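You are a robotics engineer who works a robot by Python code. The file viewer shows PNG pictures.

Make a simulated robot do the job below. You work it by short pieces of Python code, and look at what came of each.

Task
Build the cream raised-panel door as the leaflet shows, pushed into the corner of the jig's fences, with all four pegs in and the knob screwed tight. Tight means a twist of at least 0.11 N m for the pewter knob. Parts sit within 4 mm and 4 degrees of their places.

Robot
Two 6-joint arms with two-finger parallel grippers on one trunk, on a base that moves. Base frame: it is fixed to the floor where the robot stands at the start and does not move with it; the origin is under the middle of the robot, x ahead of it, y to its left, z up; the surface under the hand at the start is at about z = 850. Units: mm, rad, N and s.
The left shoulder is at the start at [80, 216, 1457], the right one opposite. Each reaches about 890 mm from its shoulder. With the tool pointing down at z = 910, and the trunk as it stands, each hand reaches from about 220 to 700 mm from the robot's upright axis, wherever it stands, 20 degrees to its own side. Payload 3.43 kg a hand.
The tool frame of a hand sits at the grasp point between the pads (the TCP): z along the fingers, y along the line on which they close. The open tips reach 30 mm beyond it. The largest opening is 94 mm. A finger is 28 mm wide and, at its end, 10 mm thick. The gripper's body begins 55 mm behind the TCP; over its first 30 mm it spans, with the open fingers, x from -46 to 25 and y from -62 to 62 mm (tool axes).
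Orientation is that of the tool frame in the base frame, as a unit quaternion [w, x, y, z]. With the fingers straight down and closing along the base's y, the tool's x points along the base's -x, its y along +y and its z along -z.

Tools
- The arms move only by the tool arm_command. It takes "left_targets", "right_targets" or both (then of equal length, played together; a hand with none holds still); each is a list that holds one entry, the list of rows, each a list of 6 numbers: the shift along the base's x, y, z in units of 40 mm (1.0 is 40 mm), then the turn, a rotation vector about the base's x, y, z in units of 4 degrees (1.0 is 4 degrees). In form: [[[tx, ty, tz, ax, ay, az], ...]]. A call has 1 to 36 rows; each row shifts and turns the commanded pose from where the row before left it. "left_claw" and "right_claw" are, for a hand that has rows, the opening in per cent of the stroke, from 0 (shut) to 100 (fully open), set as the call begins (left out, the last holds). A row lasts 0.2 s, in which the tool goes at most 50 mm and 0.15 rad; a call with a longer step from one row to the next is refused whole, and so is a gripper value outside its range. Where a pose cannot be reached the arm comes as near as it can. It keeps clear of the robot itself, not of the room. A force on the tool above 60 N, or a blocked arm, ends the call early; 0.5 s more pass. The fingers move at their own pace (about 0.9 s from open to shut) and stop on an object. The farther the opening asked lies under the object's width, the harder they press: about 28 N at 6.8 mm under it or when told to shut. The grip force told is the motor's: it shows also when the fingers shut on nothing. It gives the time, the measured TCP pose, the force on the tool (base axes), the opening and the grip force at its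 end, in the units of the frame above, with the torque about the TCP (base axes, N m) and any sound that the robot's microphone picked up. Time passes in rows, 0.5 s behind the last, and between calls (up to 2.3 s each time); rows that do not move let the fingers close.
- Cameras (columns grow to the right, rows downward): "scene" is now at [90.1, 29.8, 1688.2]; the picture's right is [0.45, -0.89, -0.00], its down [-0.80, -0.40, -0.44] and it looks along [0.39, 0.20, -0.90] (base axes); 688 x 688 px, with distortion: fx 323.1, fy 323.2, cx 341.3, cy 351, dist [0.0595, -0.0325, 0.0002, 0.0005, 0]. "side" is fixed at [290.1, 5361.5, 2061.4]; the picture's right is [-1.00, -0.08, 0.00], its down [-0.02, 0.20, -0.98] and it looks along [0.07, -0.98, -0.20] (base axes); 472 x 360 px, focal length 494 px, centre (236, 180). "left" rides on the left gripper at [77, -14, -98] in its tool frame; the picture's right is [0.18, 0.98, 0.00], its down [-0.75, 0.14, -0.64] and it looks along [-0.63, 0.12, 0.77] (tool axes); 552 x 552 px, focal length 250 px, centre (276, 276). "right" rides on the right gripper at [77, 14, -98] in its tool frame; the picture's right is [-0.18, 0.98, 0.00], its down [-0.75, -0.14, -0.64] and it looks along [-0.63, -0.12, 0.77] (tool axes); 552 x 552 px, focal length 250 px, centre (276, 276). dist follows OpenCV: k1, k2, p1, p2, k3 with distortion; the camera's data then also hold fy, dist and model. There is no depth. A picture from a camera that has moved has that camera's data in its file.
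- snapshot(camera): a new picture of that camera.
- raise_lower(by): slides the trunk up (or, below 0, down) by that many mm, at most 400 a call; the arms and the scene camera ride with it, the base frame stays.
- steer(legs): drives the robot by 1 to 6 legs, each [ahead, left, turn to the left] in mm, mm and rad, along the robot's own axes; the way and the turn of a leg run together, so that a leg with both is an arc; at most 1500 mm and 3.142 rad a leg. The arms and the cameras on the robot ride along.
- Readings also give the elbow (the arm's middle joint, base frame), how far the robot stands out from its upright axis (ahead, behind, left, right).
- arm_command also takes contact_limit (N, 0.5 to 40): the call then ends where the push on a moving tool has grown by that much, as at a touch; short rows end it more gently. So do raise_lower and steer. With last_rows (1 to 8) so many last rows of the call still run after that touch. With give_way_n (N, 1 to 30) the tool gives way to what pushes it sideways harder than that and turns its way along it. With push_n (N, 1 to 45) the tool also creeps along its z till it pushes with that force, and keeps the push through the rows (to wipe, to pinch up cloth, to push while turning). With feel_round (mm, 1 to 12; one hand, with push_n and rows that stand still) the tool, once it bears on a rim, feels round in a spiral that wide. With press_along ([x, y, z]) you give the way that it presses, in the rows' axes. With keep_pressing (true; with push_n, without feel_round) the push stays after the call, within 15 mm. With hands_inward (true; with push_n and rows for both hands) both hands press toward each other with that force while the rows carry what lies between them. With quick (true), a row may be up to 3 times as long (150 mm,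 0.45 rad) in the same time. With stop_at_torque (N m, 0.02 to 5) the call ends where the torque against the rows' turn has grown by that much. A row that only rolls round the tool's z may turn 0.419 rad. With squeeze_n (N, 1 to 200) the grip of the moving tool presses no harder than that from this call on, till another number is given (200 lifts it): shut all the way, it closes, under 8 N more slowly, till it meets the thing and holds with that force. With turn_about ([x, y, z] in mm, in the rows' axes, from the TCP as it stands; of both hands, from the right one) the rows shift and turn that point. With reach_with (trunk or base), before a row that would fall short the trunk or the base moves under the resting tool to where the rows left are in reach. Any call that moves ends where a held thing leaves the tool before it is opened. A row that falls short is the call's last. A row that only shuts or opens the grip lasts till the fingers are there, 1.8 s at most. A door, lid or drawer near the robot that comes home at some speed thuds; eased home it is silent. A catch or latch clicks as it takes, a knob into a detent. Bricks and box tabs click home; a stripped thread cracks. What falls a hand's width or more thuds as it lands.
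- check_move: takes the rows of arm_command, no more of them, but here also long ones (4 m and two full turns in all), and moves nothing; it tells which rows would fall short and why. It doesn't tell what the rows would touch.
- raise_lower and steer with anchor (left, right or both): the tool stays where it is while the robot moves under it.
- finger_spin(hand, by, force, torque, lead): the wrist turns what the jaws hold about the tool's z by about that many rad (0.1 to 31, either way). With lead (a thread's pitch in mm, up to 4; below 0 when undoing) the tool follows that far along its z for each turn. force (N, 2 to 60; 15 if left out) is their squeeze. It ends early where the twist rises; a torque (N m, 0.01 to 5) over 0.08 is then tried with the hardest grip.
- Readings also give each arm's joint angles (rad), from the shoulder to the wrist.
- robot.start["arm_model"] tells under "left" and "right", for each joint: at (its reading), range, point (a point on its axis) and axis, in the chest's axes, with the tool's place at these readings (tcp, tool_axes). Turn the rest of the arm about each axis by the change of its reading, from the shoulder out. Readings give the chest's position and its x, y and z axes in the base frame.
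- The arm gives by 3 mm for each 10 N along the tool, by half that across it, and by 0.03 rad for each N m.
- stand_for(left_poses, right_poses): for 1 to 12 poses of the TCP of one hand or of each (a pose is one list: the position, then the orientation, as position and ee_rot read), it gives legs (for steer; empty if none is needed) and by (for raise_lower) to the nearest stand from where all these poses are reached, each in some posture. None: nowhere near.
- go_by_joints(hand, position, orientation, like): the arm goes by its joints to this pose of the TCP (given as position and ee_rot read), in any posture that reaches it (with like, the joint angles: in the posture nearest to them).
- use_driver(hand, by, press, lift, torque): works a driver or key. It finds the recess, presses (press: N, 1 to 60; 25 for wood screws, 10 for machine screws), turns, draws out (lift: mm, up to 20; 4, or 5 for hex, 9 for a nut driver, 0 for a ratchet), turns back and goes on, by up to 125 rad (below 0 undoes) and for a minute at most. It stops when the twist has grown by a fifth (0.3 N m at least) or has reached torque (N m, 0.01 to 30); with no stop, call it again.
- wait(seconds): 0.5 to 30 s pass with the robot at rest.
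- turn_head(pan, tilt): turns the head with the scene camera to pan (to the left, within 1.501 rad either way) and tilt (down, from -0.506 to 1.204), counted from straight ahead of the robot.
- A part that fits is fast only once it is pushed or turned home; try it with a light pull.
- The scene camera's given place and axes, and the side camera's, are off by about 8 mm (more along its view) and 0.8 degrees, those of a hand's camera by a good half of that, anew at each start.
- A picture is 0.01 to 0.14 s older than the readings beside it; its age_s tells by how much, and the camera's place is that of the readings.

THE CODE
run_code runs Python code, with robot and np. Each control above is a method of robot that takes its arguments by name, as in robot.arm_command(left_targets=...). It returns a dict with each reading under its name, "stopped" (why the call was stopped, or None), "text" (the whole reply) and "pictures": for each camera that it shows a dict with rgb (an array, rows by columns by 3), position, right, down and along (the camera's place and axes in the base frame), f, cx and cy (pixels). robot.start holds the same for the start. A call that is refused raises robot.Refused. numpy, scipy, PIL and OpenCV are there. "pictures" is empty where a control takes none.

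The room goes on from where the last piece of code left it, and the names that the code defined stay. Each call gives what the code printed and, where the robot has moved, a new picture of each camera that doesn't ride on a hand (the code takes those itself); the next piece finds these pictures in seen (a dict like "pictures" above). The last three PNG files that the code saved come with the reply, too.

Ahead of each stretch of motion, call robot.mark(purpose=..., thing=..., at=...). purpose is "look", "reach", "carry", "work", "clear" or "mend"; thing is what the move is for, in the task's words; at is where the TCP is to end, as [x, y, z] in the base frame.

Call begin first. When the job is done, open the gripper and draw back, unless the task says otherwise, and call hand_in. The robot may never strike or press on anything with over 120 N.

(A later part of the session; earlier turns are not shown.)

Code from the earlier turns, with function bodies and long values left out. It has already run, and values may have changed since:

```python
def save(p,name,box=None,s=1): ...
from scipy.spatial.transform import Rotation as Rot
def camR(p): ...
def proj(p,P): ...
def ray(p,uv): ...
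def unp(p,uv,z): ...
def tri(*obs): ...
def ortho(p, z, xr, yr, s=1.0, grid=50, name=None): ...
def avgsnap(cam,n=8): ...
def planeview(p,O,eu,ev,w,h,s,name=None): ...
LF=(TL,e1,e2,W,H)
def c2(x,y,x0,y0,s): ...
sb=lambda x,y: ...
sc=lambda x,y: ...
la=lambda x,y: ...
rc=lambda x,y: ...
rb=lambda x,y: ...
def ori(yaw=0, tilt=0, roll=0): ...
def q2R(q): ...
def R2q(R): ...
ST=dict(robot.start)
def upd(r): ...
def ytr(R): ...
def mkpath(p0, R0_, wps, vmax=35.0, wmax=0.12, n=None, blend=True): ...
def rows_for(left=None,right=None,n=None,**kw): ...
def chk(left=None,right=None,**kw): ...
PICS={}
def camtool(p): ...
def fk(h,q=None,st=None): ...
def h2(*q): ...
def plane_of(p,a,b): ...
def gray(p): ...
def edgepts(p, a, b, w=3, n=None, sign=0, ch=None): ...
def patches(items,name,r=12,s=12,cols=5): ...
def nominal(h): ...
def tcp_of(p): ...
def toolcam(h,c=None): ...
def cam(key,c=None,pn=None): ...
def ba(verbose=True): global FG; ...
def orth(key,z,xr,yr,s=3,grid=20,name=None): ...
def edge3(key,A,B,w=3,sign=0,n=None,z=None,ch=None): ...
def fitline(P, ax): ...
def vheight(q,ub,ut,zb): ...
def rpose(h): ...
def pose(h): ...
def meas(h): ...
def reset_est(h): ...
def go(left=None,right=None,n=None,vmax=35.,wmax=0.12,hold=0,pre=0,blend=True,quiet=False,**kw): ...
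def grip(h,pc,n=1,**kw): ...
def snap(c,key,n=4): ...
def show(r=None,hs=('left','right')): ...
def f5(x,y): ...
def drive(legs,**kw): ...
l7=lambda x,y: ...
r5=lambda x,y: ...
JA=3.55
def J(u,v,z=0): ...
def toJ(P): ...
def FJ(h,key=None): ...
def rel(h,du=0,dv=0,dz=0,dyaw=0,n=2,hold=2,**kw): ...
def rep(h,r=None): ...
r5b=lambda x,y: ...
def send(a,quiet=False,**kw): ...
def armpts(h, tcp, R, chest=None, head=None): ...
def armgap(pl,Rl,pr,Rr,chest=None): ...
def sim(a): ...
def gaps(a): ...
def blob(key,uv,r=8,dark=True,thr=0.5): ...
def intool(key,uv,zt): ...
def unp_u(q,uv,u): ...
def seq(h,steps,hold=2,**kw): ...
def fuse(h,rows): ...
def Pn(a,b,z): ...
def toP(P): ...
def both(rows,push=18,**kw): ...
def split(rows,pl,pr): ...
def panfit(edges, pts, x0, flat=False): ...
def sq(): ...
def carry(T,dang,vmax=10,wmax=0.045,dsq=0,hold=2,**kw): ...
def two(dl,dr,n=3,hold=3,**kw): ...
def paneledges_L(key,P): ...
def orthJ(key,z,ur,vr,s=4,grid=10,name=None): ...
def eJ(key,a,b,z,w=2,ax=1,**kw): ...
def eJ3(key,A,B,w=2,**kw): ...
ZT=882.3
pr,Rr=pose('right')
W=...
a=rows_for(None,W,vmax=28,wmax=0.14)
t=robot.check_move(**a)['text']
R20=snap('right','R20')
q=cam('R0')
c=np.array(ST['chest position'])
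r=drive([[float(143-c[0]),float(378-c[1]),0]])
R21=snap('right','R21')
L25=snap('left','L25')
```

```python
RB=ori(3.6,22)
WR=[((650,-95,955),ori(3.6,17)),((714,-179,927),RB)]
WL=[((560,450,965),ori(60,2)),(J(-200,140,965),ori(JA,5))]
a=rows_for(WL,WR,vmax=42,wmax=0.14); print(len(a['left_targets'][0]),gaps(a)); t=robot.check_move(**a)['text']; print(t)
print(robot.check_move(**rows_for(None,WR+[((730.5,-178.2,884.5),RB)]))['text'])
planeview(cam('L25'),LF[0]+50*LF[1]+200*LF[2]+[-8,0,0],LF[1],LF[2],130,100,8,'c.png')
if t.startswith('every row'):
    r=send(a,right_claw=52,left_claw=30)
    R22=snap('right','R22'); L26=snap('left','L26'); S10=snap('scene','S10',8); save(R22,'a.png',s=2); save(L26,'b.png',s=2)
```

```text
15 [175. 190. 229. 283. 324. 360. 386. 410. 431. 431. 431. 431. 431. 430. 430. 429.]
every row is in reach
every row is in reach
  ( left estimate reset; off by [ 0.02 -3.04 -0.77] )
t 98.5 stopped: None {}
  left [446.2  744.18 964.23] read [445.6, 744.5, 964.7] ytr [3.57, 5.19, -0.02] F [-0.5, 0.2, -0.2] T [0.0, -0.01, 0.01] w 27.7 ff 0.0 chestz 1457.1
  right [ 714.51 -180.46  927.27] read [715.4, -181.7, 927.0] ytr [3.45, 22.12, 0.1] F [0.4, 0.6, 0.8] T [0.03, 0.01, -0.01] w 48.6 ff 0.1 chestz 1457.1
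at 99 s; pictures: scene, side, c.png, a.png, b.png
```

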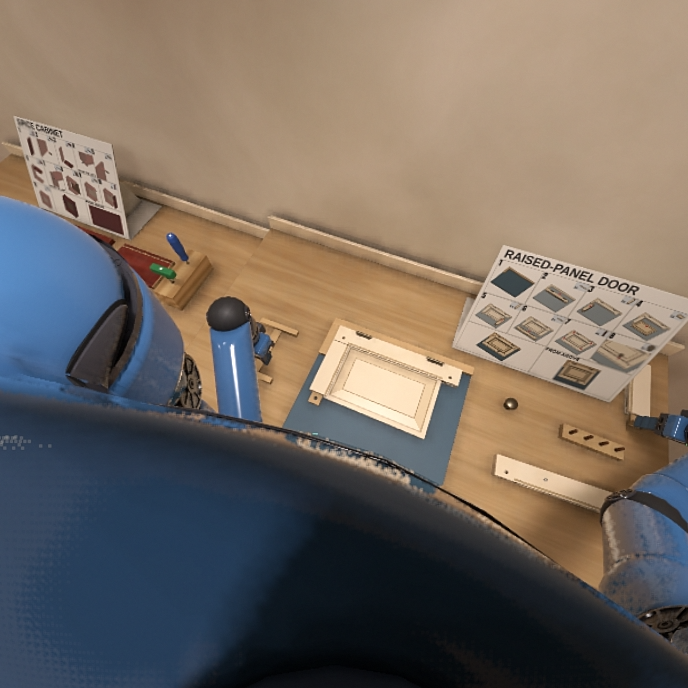

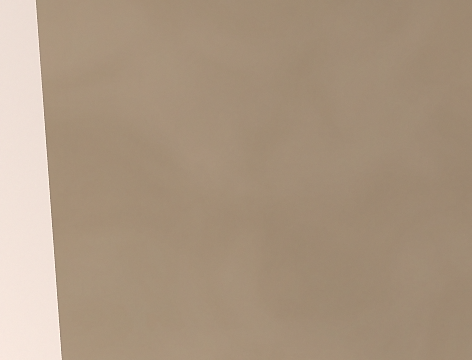

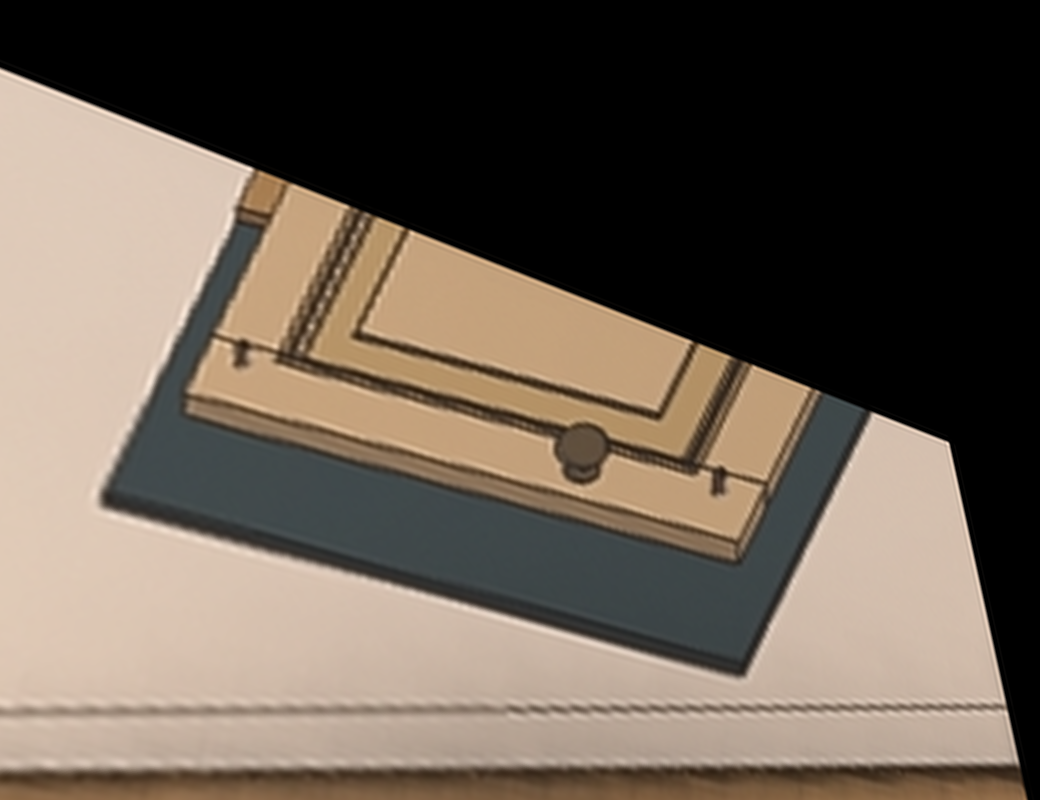

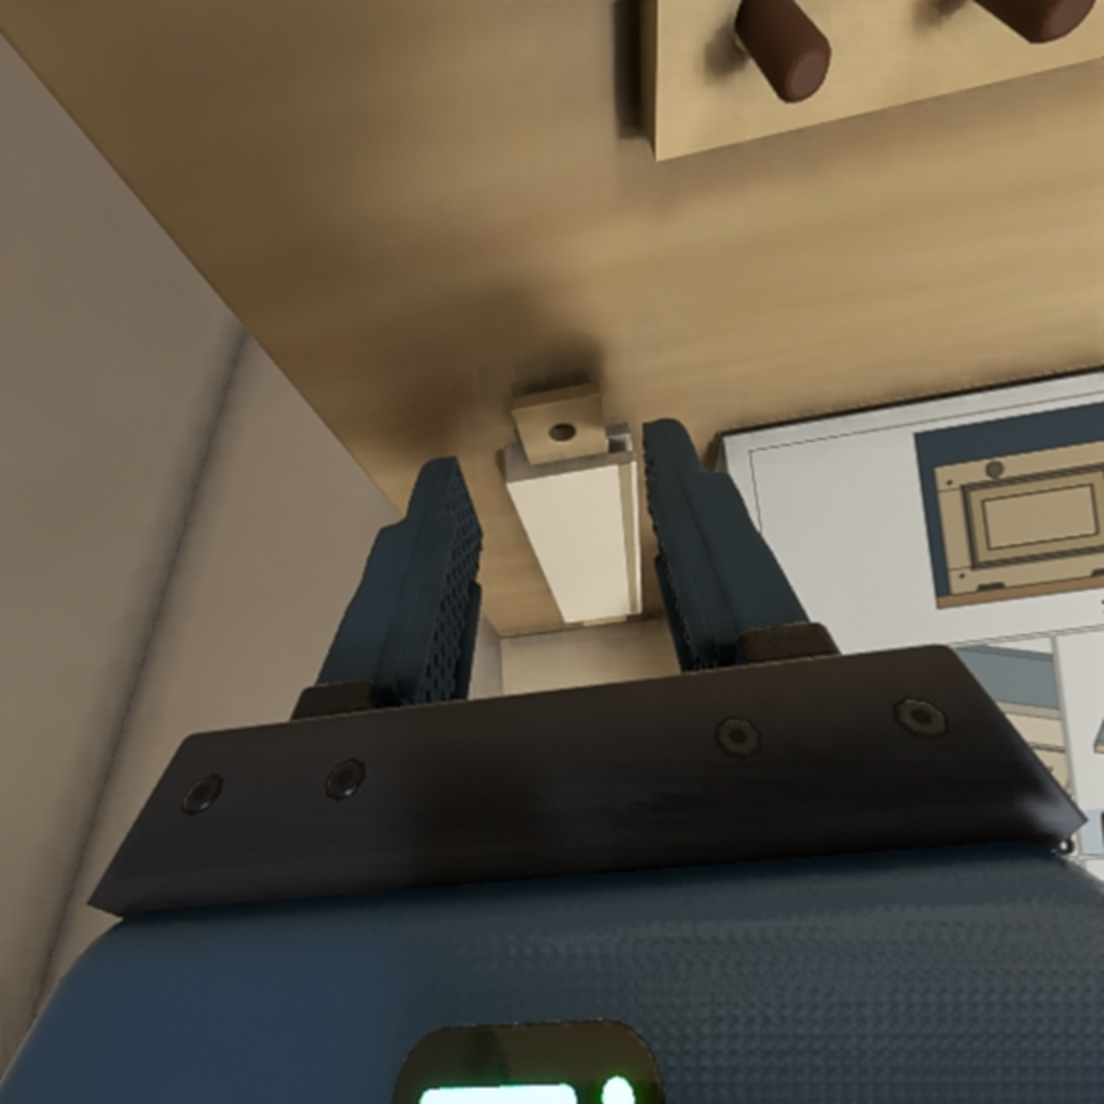

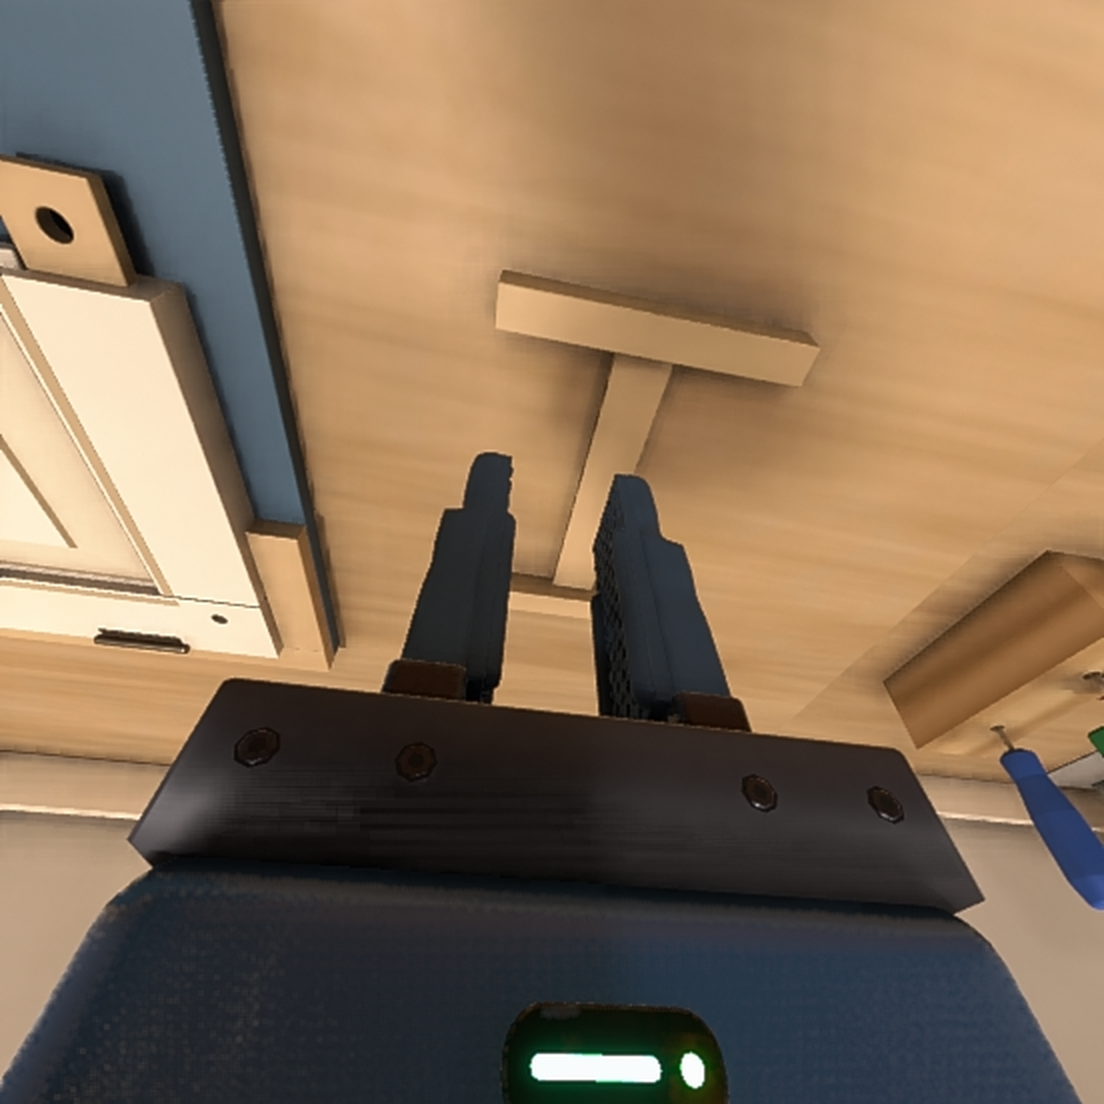

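```python
q=cam('R22'); h=blob('R22',(281,216),9); print('hole',h,unp(q,h,863.5),tri((q,h),(cam('R0'),rb(387,285))))
o=unp(q,edgepts(R22,(255.5,247),(280.5,307),2),870.3); print('outer',fitline(o,1))
i=unp(q,edgepts(R22,(317.6,236),(320.6,302),1.5),870.3); print('inner',fitline(i,1))
print('shoulder',fitline(unp(q,edgepts(R22,(258,241.5),(305,232.5),2,sign=1),870.3),0))
print('tenon',unp(q,edgepts(R22,(257,208),(263.5,228),1.5),863.5).mean(0),unp(q,edgepts(R22,(300.5,200),(304,222),1.5),863.5).mean(0))
save(R22,'a.png',(235,180,335,325),8); orth('R22',870.3,(700,980),(-240,-110),4,10,'b.png');
```

```text
hole (np.float64(281.43643549913264), np.float64(215.79945000788518)) [ 747.1 -176.9  863.5] (array([ 746.84, -177.  ,  863.8 ]), [array([-0.1,  0.1]), array([ 0.1, -0. ])])
outer {'at': np.float64(827.8), 'val': np.float64(-197.14), 'deg': np.float64(3.48), 'rms': np.float64(0.03)}
inner {'at': np.float64(824.8), 'val': np.float64(-147.28), 'deg': np.float64(3.65), 'rms': np.float64(0.1)}
shoulder {'at': np.float64(-178.9), 'val': np.float64(762.44), 'deg': np.float64(3.59), 'rms': np.float64(0.04)}
tenon [ 746.56 -192.    863.5 ] [ 745.31 -161.83  863.5 ]
at 99 s; pictures: a.png, b.png
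```

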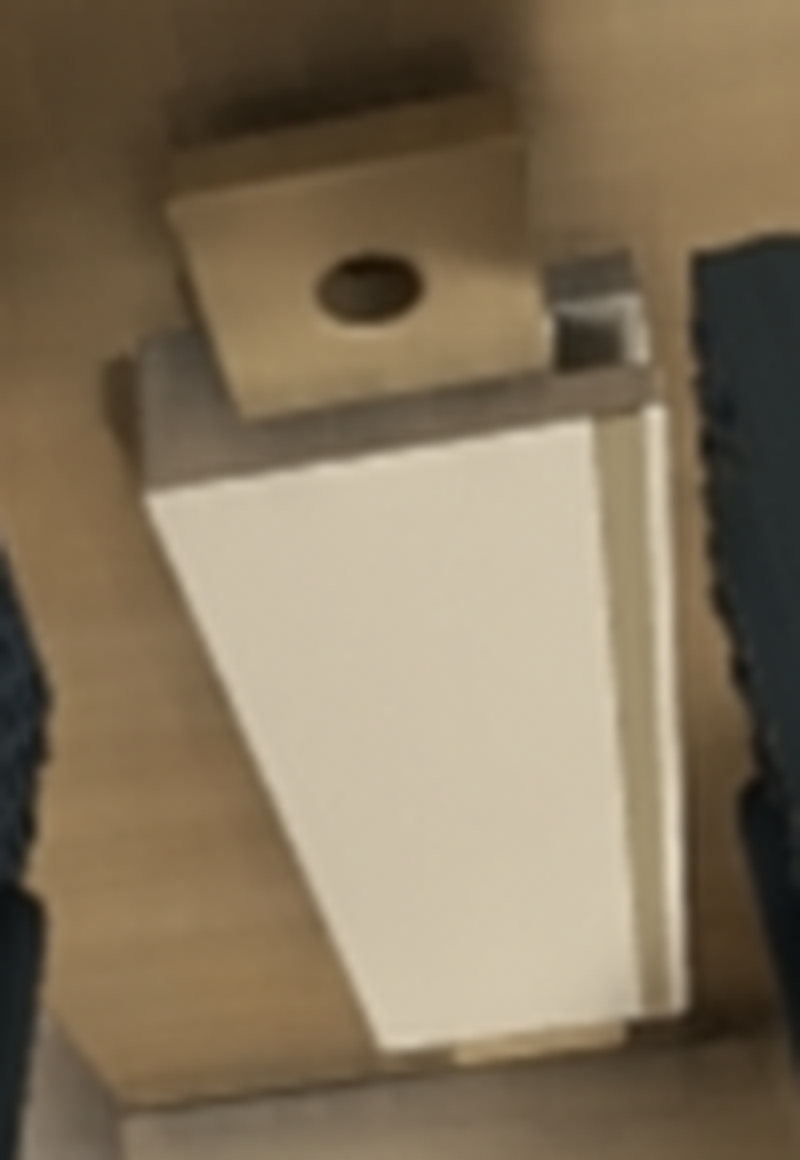

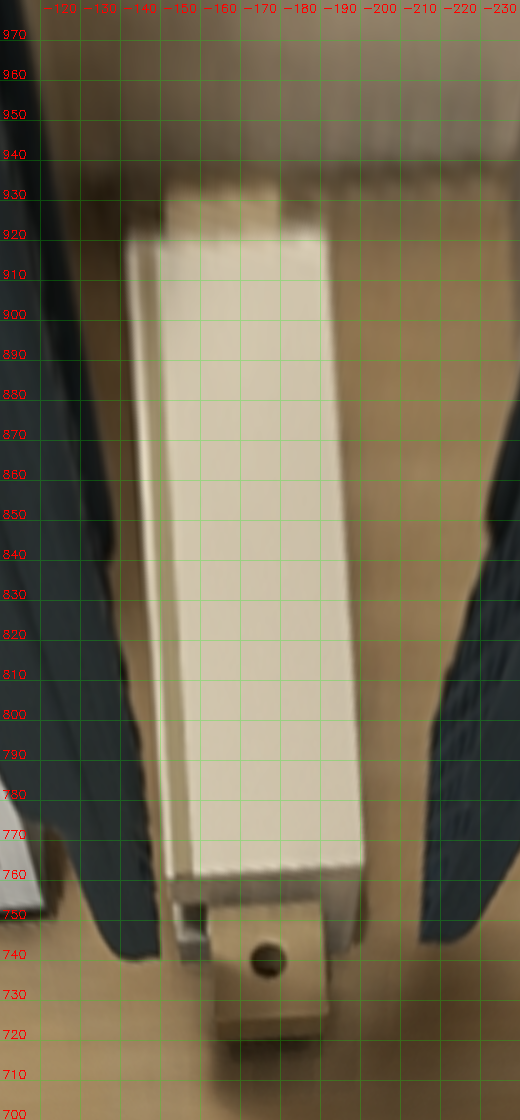

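```python
RB=ori(3.56,22)
r=go(right=[((728,-178.1,897),RB),((730.4,-177.9,884.5),RB)],vmax=14)
r=grip('right',0)
R23=snap('right','R23'); GB=pose('right')
robot.mark(purpose='carry',thing='right rail',at=J(-278,-347,897).tolist())
r=go(right=[(GB[0]+[-4,0,30],RB)],vmax=10,hold=1)
R24=snap('right','R24'); save(R23,'a.png',s=2); save(R24,'b.png',s=2)
```

```text
t 100.0 stopped: None {}
  right [ 730.81 -178.89  884.17] read [731.5, -179.4, 884.1] ytr [3.54, 22.06, 0.11] F [-0.7, 0.2, -0.8] T [0.01, 0.0, 0.0] w 48.6 ff 0.1 chestz 1457.1
t 101.0 stopped: None {'left_mean force': [0.06, -0.1, -0.14], 'right_mean force': [-0.04, 0.25, -0.32]}
  right [ 731.24 -179.12  883.92] read [731.9, -179.4, 883.9] ytr [3.49, 21.96, 0.11] F [-0.7, -0.8, 0.5] T [-0.01, 0.09, -0.02] w 30.3 ff 28.7 chestz 1457.1
t 103.4 stopped: None {}
  right [ 726.7  -178.73  913.67] read [726.5, -178.6, 913.8] ytr [3.5, 21.94, 0.04] F [0.3, -0.6, -1.4] T [0.0, 0.11, -0.02] w 30.3 ff 28.0 chestz 1457.1
at 103 s; pictures: scene, side, a.png, b.png
```

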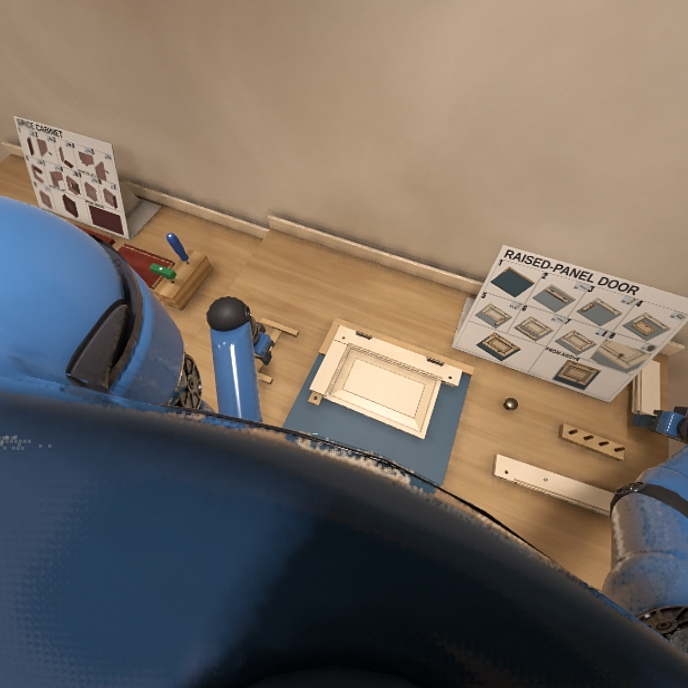

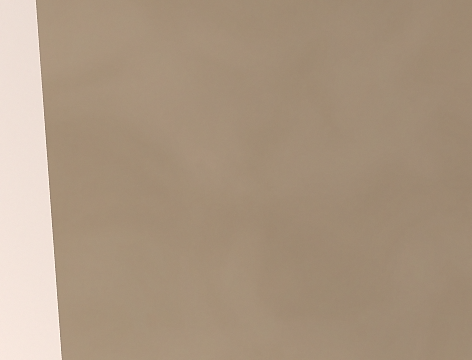

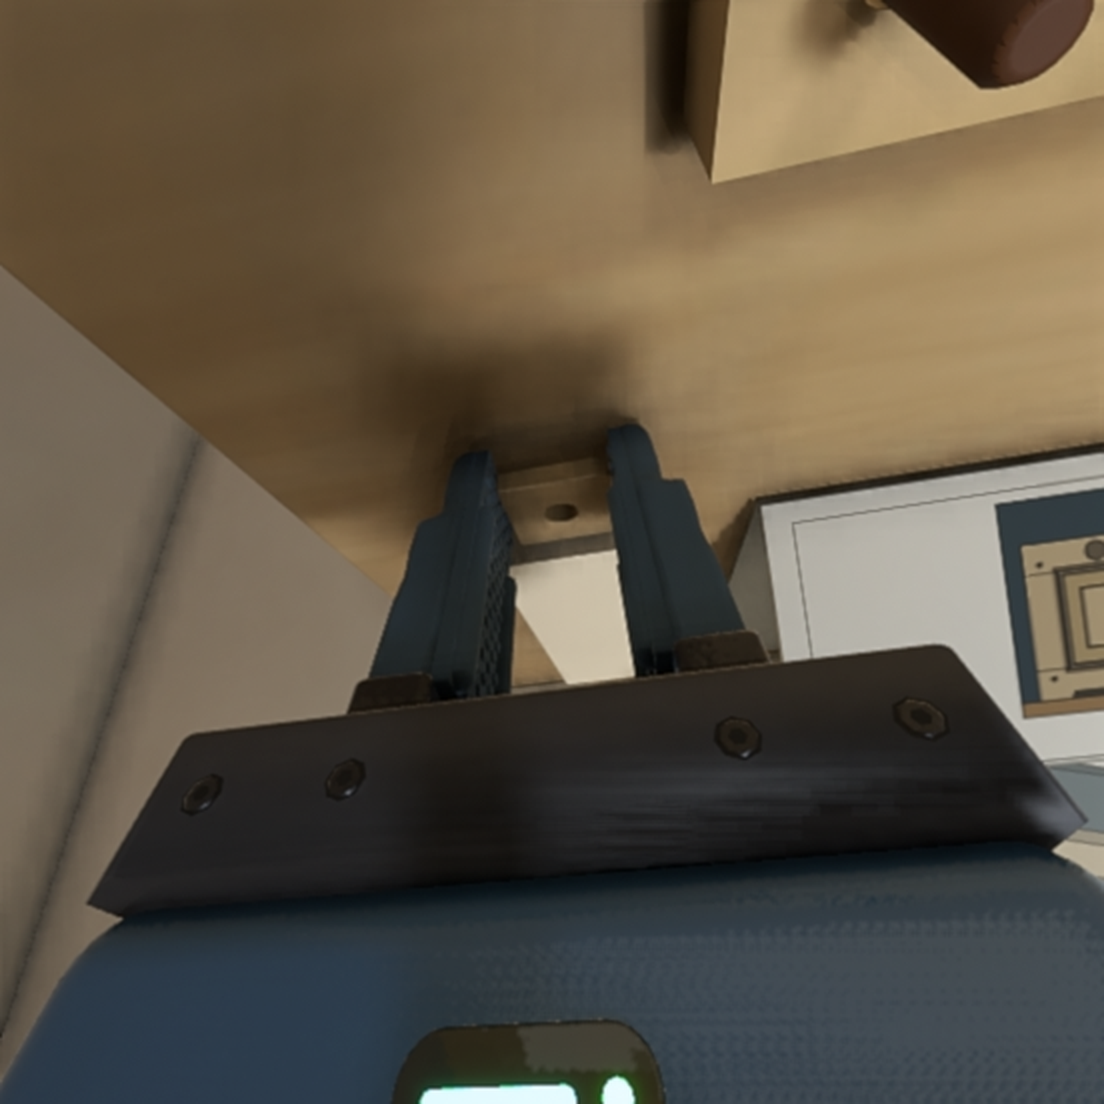

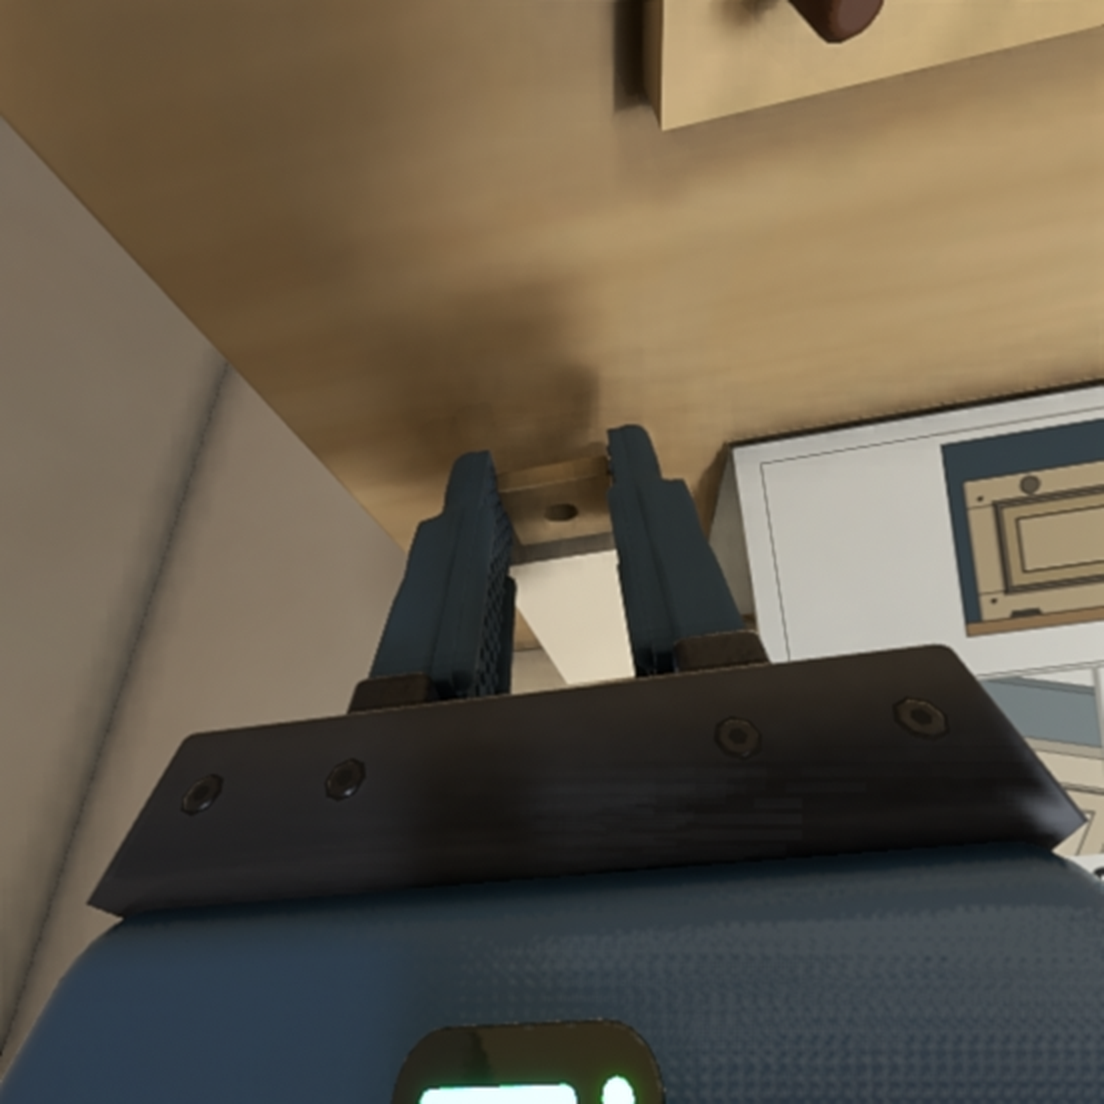

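```python
def railin(key,z0):
    q=cam(key); t,R=q['T']; P=PICS[key]; dz=t[2]-z0; yaw=ytr(R)[0]; Rz=Rot.from_euler('z',-yaw,degrees=True)
    h=Rz.apply(unp(q,blob(key,(280.5,256.3),11),863.5+dz)-t)
    o=Rz.apply(unp(q,edgepts(P,(261,303),(282,338),2),870.3+dz)-t); s=Rz.apply(unp(q,edgepts(P,(260,282.5),(304,275.5),2,sign=1),870.3+dz)-t)
    print(key,'hole',h,'outer',fitline(o,1),'shoulder',fitline(s,0))
z0=cam('R23')['T'][0][2]; railin('R23',z0); railin('R24',z0)
RJ=ori(JA,22)
W=[((690,-182,938),RB),((530,-185,942),RB),((440,-40,940),RB),(J(-274,-350,932),RJ),(J(-275,-348,905),RJ)]
a=rows_for(None,W,vmax=32); print(len(a['right_targets'][0])); t=robot.check_move(**a)['text']; print(t)
print(robot.check_move(**rows_for(None,W+[(J(-275,-348,896),RJ),(J(-242,-335,896),RJ)]))['text'])
```

```text
R23 hole [ 16.58   0.3  -20.28] outer {'at': np.float64(111.2), 'val': np.float64(-23.94), 'deg': np.float64(0.51), 'rms': np.float64(0.02)} shoulder {'at': np.float64(-2.1), 'val': np.float64(31.56), 'deg': np.float64(0.83), 'rms': np.float64(0.05)}
R24 hole [ 16.38   0.2  -20.28] outer {'at': np.float64(111.1), 'val': np.float64(-23.97), 'deg': np.float64(0.57), 'rms': np.float64(0.05)} shoulder {'at': np.float64(-2.1), 'val': np.float64(31.54), 'deg': np.float64(0.93), 'rms': np.float64(0.07)}
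24
right hand would fall short: row 13, 14, 15, 16, 17, 18, 19, 20, 21, 22, 23, 24 (row 13: the arm would meet the robot's body; short by 25.0 mm and 0.0 rad; another posture of the arm reaches the last pose; with reach_with the robot looks for a place from which the rows are in reach)
right hand would fall short: row 12, 13, 14, 15, 16, 17, 18, 19, 20, 21 (row 12: the arm would meet the robot's body; short by 33.0 mm and 0.0 rad; another posture of the arm reaches the last pose; with reach_with the robot looks for a place from which the rows are in reach)
at 103 s; pictures: scene, side
```

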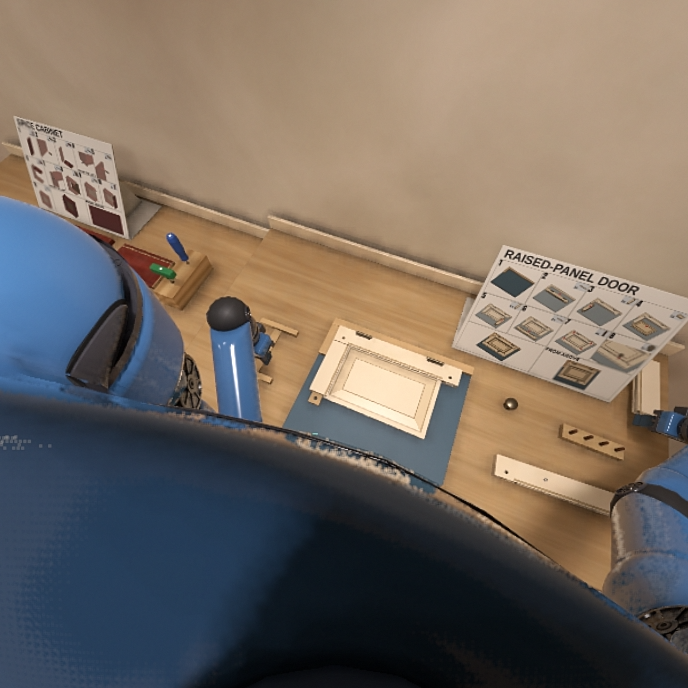

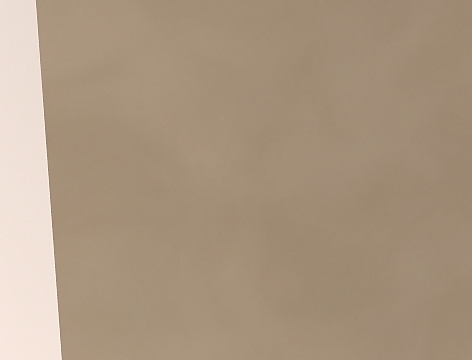

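```python
def clear_leaflet(s):
    m=1e9
    for p,R in s:
        y=np.radians(ytr(R)[0]); e=np.array([np.cos(y),np.sin(y),0]); n=np.array([-e[1],e[0],0])
        for d in np.linspace(30,222,8):
            for w in(-25,25):
                P=toJ(p+d*e+w*n)  # leaflet: u>58, v from -738 to -310
                du=max(58-P[0],0); dv=max(-738-P[1],P[1]+310,0); m=min(m,np.hypot(du,dv))
    return m
print(toJ(np.array([[762,-114,850],[736,310,850.]])))
for nm,W in(('A',[((690,-186,938),RB),((570,-185,945),ori(10,22)),((545,-90,945),ori(45,22)),((540,100,945),ori(50,22)),((480,230,940),ori(20,22)),(J(-274,-350,932),RJ),(J(-275,-348,896),RJ)]),
            ('B',[((690,-186,938),RB),((540,-200,945),RB),((515,-100,945),ori(15,22)),((500,100,945),ori(10,22)),((480,240,940),RJ),(J(-274,-350,932),RJ),(J(-275,-348,896),RJ)])):
    a=rows_for(None,W,vmax=32); s=sim(a)['right']; print(nm,len(s),clear_leaflet(s),robot.check_move(**a)['text']); print(np.array([p for p,R in s]).round()[::2].tolist())
```

```text
[[  61.89 -739.12  850.  ]
 [  62.19 -314.33  850.  ]]
A 27 0.0 every row is in reach
[[727.0, -179.0, 914.0], [696.0, -184.0, 932.0], [634.0, -186.0, 941.0], [575.0, -181.0, 945.0], [560.0, -148.0, 945.0], [550.0, -110.0, 945.0], [544.0, -61.0, 945.0], [543.0, 3.0, 945.0], [541.0, 68.0, 945.0], [527.0, 129.0, 944.0], [500.0, 187.0, 942.0], [463.0, 233.0, 938.0], [409.0, 252.0, 926.0], [402.0, 256.0, 896.0]]
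B 27 12.677353626640198 right hand would fall short: row 16, 17, 18, 19, 20, 21, 22, 23, 24, 25, 26 (row 16: the arm would meet the robot's body; short by 29.0 mm and 0.017 rad; another posture of the arm reaches the last pose; with reach_with the robot looks for a place from which the rows are in reach)
[[727.0, -179.0, 914.0], [697.0, -184.0, 931.0], [637.0, -191.0, 940.0], [575.0, -197.0, 943.0], [533.0, -174.0, 945.0], [519.0, -114.0, 945.0], [511.0, -52.0, 945.0], [507.0, 10.0, 945.0], [502.0, 72.0, 945.0], [495.0, 134.0, 944.0], [486.0, 195.0, 942.0], [461.0, 241.0, 938.0], [409.0, 253.0, 926.0], [402.0, 256.0, 896.0]]
at 103 s; pictures: scene, side
```

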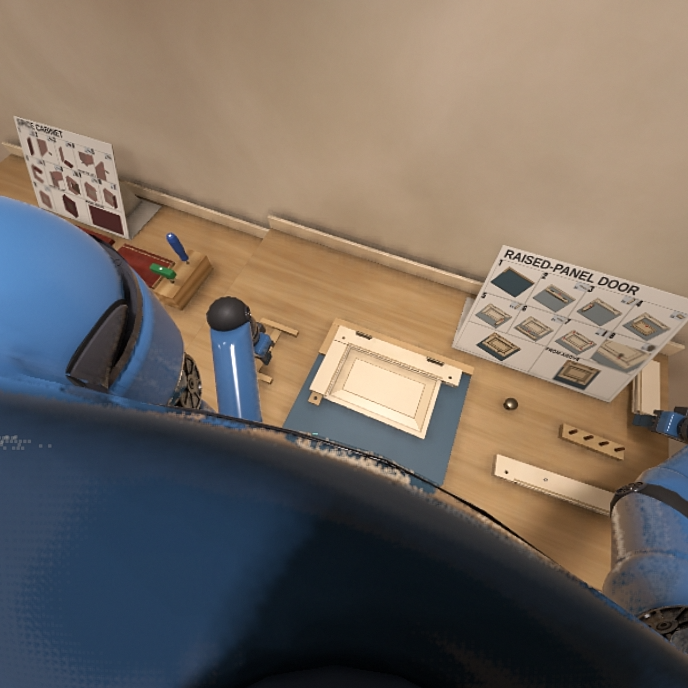

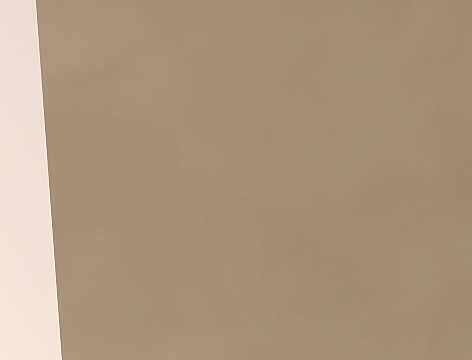

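```python
RJ=ori(JA-0.5,22)
W=[((690,-186,938),RB),((535,-196,945),ori(4,22)),((520,-110,945),ori(45,22)),((530,90,945),ori(52,22)),((475,230,940),ori(20,22)),(J(-276,-350,930),RJ),(J(-276,-349,906),RJ)]
a=rows_for(None,W,vmax=33,wmax=0.13); s=sim(a)['right']; t=robot.check_move(**a)['text']; cl=clear_leaflet(s); print(len(s),cl,t)
if t.startswith('every row') and cl>12:
    r=send(a); rep('right')
    R25=snap('right','R25'); S11=snap('scene','S11',8); save(R25,'a.png',s=2); save(S11,'b.png',(290,310,490,490),5)
```

```text
28 11.122338338563395 every row is in reach
at 103 s; pictures: scene, side
```

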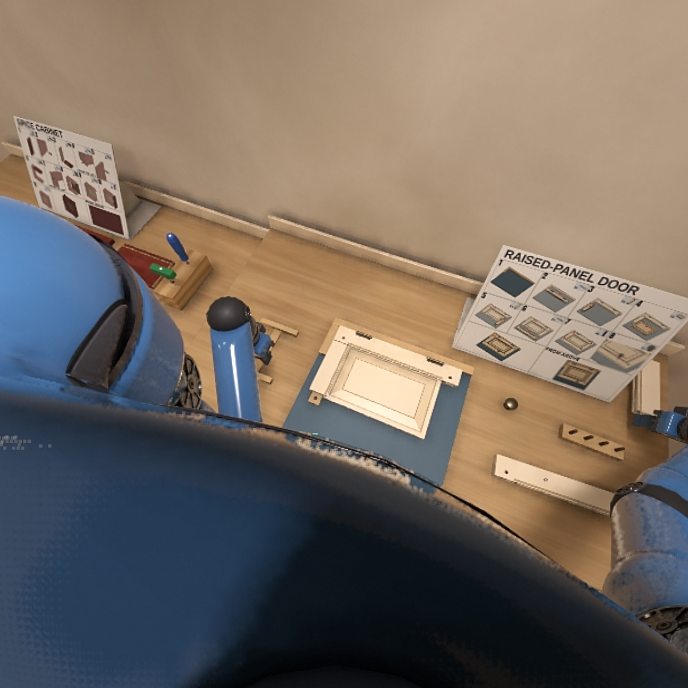

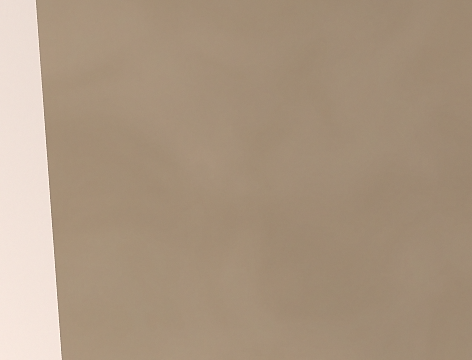

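```python
W=[((690,-186,938),RB),((522,-198,945),ori(4,22)),((514,-110,945),ori(47,22)),((530,90,945),ori(52,22)),((475,230,940),ori(20,22)),(J(-276,-350,930),RJ),(J(-276,-349,906),RJ)]
a=rows_for(None,W,vmax=33,wmax=0.13); s=sim(a)['right']; t=robot.check_move(**a)['text']; cl=clear_leaflet(s); print(len(s),cl,t)
if t.startswith('every row') and cl>12:
    r=send(a); rep('right')
    R25=snap('right','R25'); S11=snap('scene','S11',8); save(R25,'a.png',s=2); save(S11,'b.png',(290,310,490,490),5)
```

```text
29 24.514959660240955 every row is in reach
t 109.5 stopped: None {}
  right [400.48 254.51 905.47] read [400.0, 254.6, 905.3] ytr [3.38, 22.17, -0.17] F [-0.4, 0.7, -1.0] T [-0.02, 0.09, -0.01] w 30.3 ff 28.1 chestz 1457.1
right stop: None J [-276.12 -348.93  905.47] meas [-276.27 -348.85  904.83] ytr [ 3.38 22.17 -0.17] F [-0.36  0.72 -1.  ] mean  T [-0.02, 0.09, -0.01] w 30.3 []
at 110 s; pictures: scene, side, a.png, b.png
```

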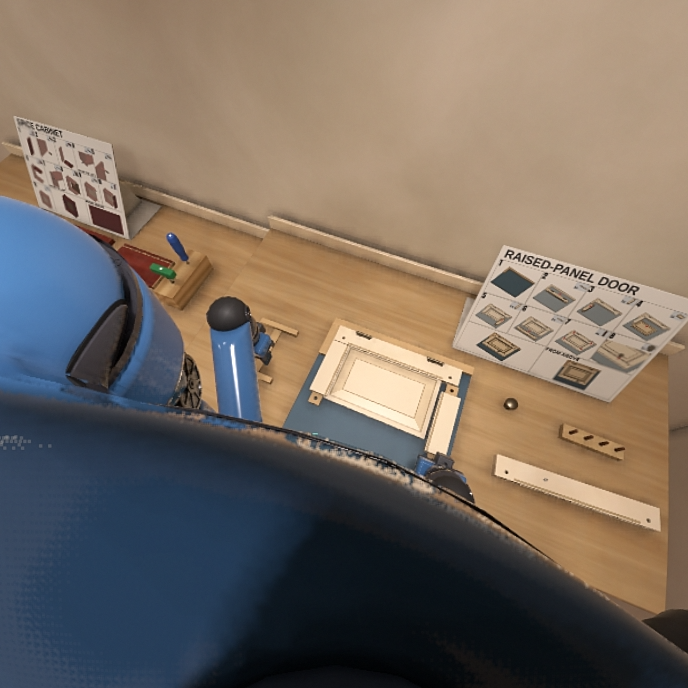

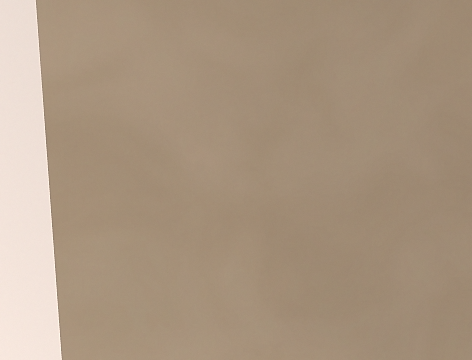

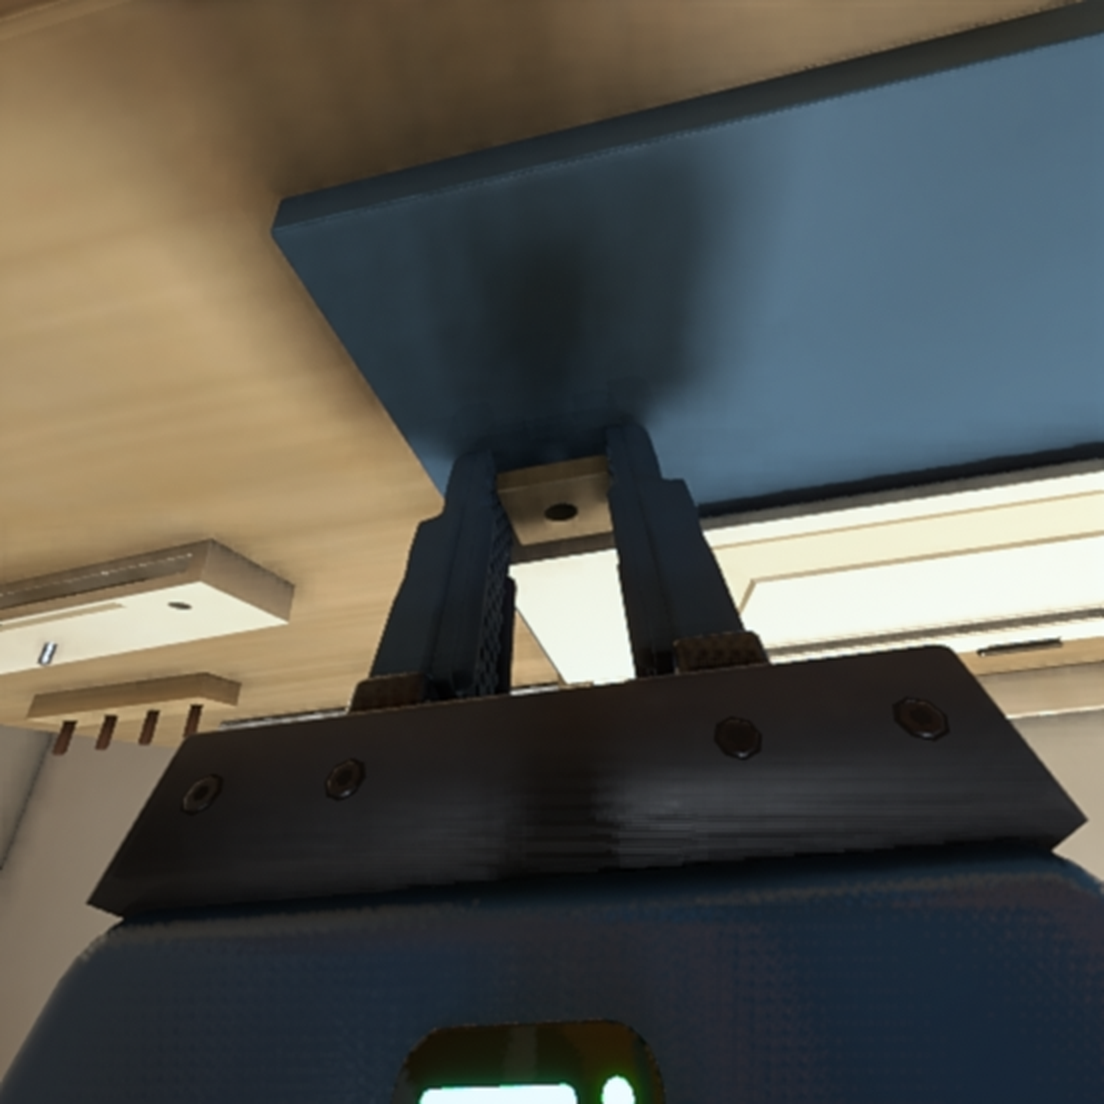

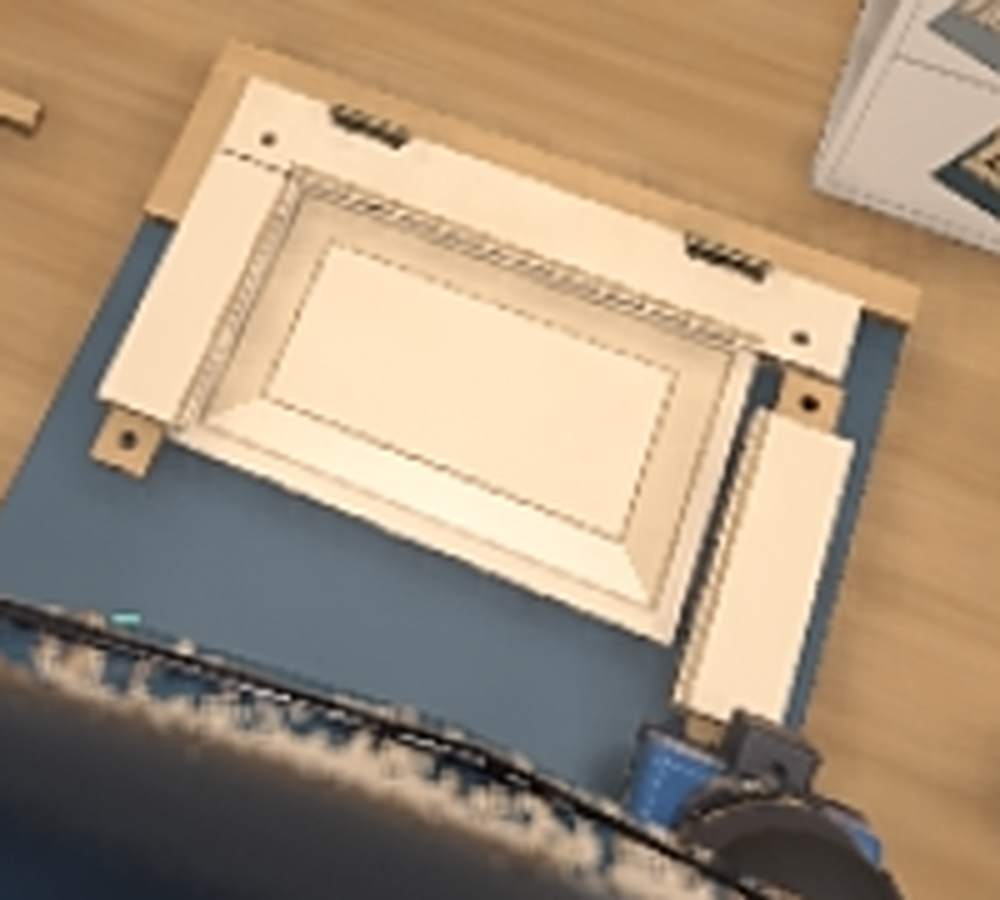

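```python
ZM=862.4
print('R13 mat right',eJ('R13',(60,142),(500,33),ZM,w=2,sign=0),'stile end',eJ('R13',(57,211),(122,197),ZT,w=2,sign=1),'hole',toJ(unp(cam('R13'),blob('R13',(127,236),11),ZT)))
print('L25 hole',toJ(unp(cam('L25'),blob('L25',(249.5,278.7),7),ZT)),'stile end',eJ('L25',(222,251.5),(267,258.5),ZT,sign=1),'panel right',eJ('L25',(270,290.5),(328,298.5),875.3,w=1.5,sign=1),'mat right',eJ('L25',(320,222),(540,260),ZM,w=2,sign=1))
print('R25 mat right',eJ('R25',(140,122),(218,243),ZM),'mat near',eJ('R25',(150,115),(540,20),ZM,ax=0,w=3,sign=1),'panel near',eJ('R25',(358,266),(545,237),875.3,ax=0,sign=1,w=2))
railin('R25',z0)
q=cam('R25'); t,R=q['T']; dz=t[2]-z0
print('rail outer',eJ('R25',(261,303),(281,336),870.3+dz),'hole',toJ(unp(q,blob('R25',(280.5,256.3),11),863.5+dz)),toJ(t),ytr(R))
save(R25,'a.png',(235,215,335,355),8); save(R24,'b.png',(235,215,335,355),8)
```

```text
R13 mat right {'at': np.float64(-141.2), 'val': np.float64(-389.73), 'deg': np.float64(-0.03), 'rms': np.float64(0.07)} stile end {'at': np.float64(-25.5), 'val': np.float64(-359.95), 'deg': np.float64(-0.03), 'rms': np.float64(0.01)} hole [ -33.92 -335.01  882.3 ]
L25 hole [ -34.6 -335.9  882.3] stile end {'at': np.float64(-27.6), 'val': np.float64(-360.64), 'deg': np.float64(-0.08), 'rms': np.float64(0.04)} panel right {'at': np.float64(-84.2), 'val': np.float64(-318.8), 'deg': np.float64(0.03), 'rms': np.float64(0.1)} mat right {'at': np.float64(-186.6), 'val': np.float64(-390.53), 'deg': np.float64(-0.0), 'rms': np.float64(0.03)}
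R25 mat right {'at': np.float64(-299.3), 'val': np.float64(-390.54), 'deg': np.float64(0.13), 'rms': np.float64(0.04)} mat near {'at': np.float64(-315.5), 'val': np.float64(-334.74), 'deg': np.float64(-0.18), 'rms': np.float64(0.15)} panel near {'at': np.float64(-236.9), 'val': np.float64(-217.98), 'deg': np.float64(0.32), 'rms': np.float64(0.1)}
R25 hole [ 16.47  -0.31 -20.28] outer {'at': np.float64(113.4), 'val': np.float64(-24.53), 'deg': np.float64(0.26), 'rms': np.float64(0.05)} shoulder {'at': np.float64(-2.2), 'val': np.float64(31.49), 'deg': np.float64(1.11), 'rms': np.float64(0.07)}
rail outer {'at': np.float64(-166.1), 'val': np.float64(-373.48), 'deg': np.float64(0.26), 'rms': np.float64(0.04)} hole [-259.72 -349.21  884.87] [-276.19 -348.89  905.15] [ 3.52 22.24 -0.24]
at 110 s; pictures: a.png, b.png
```

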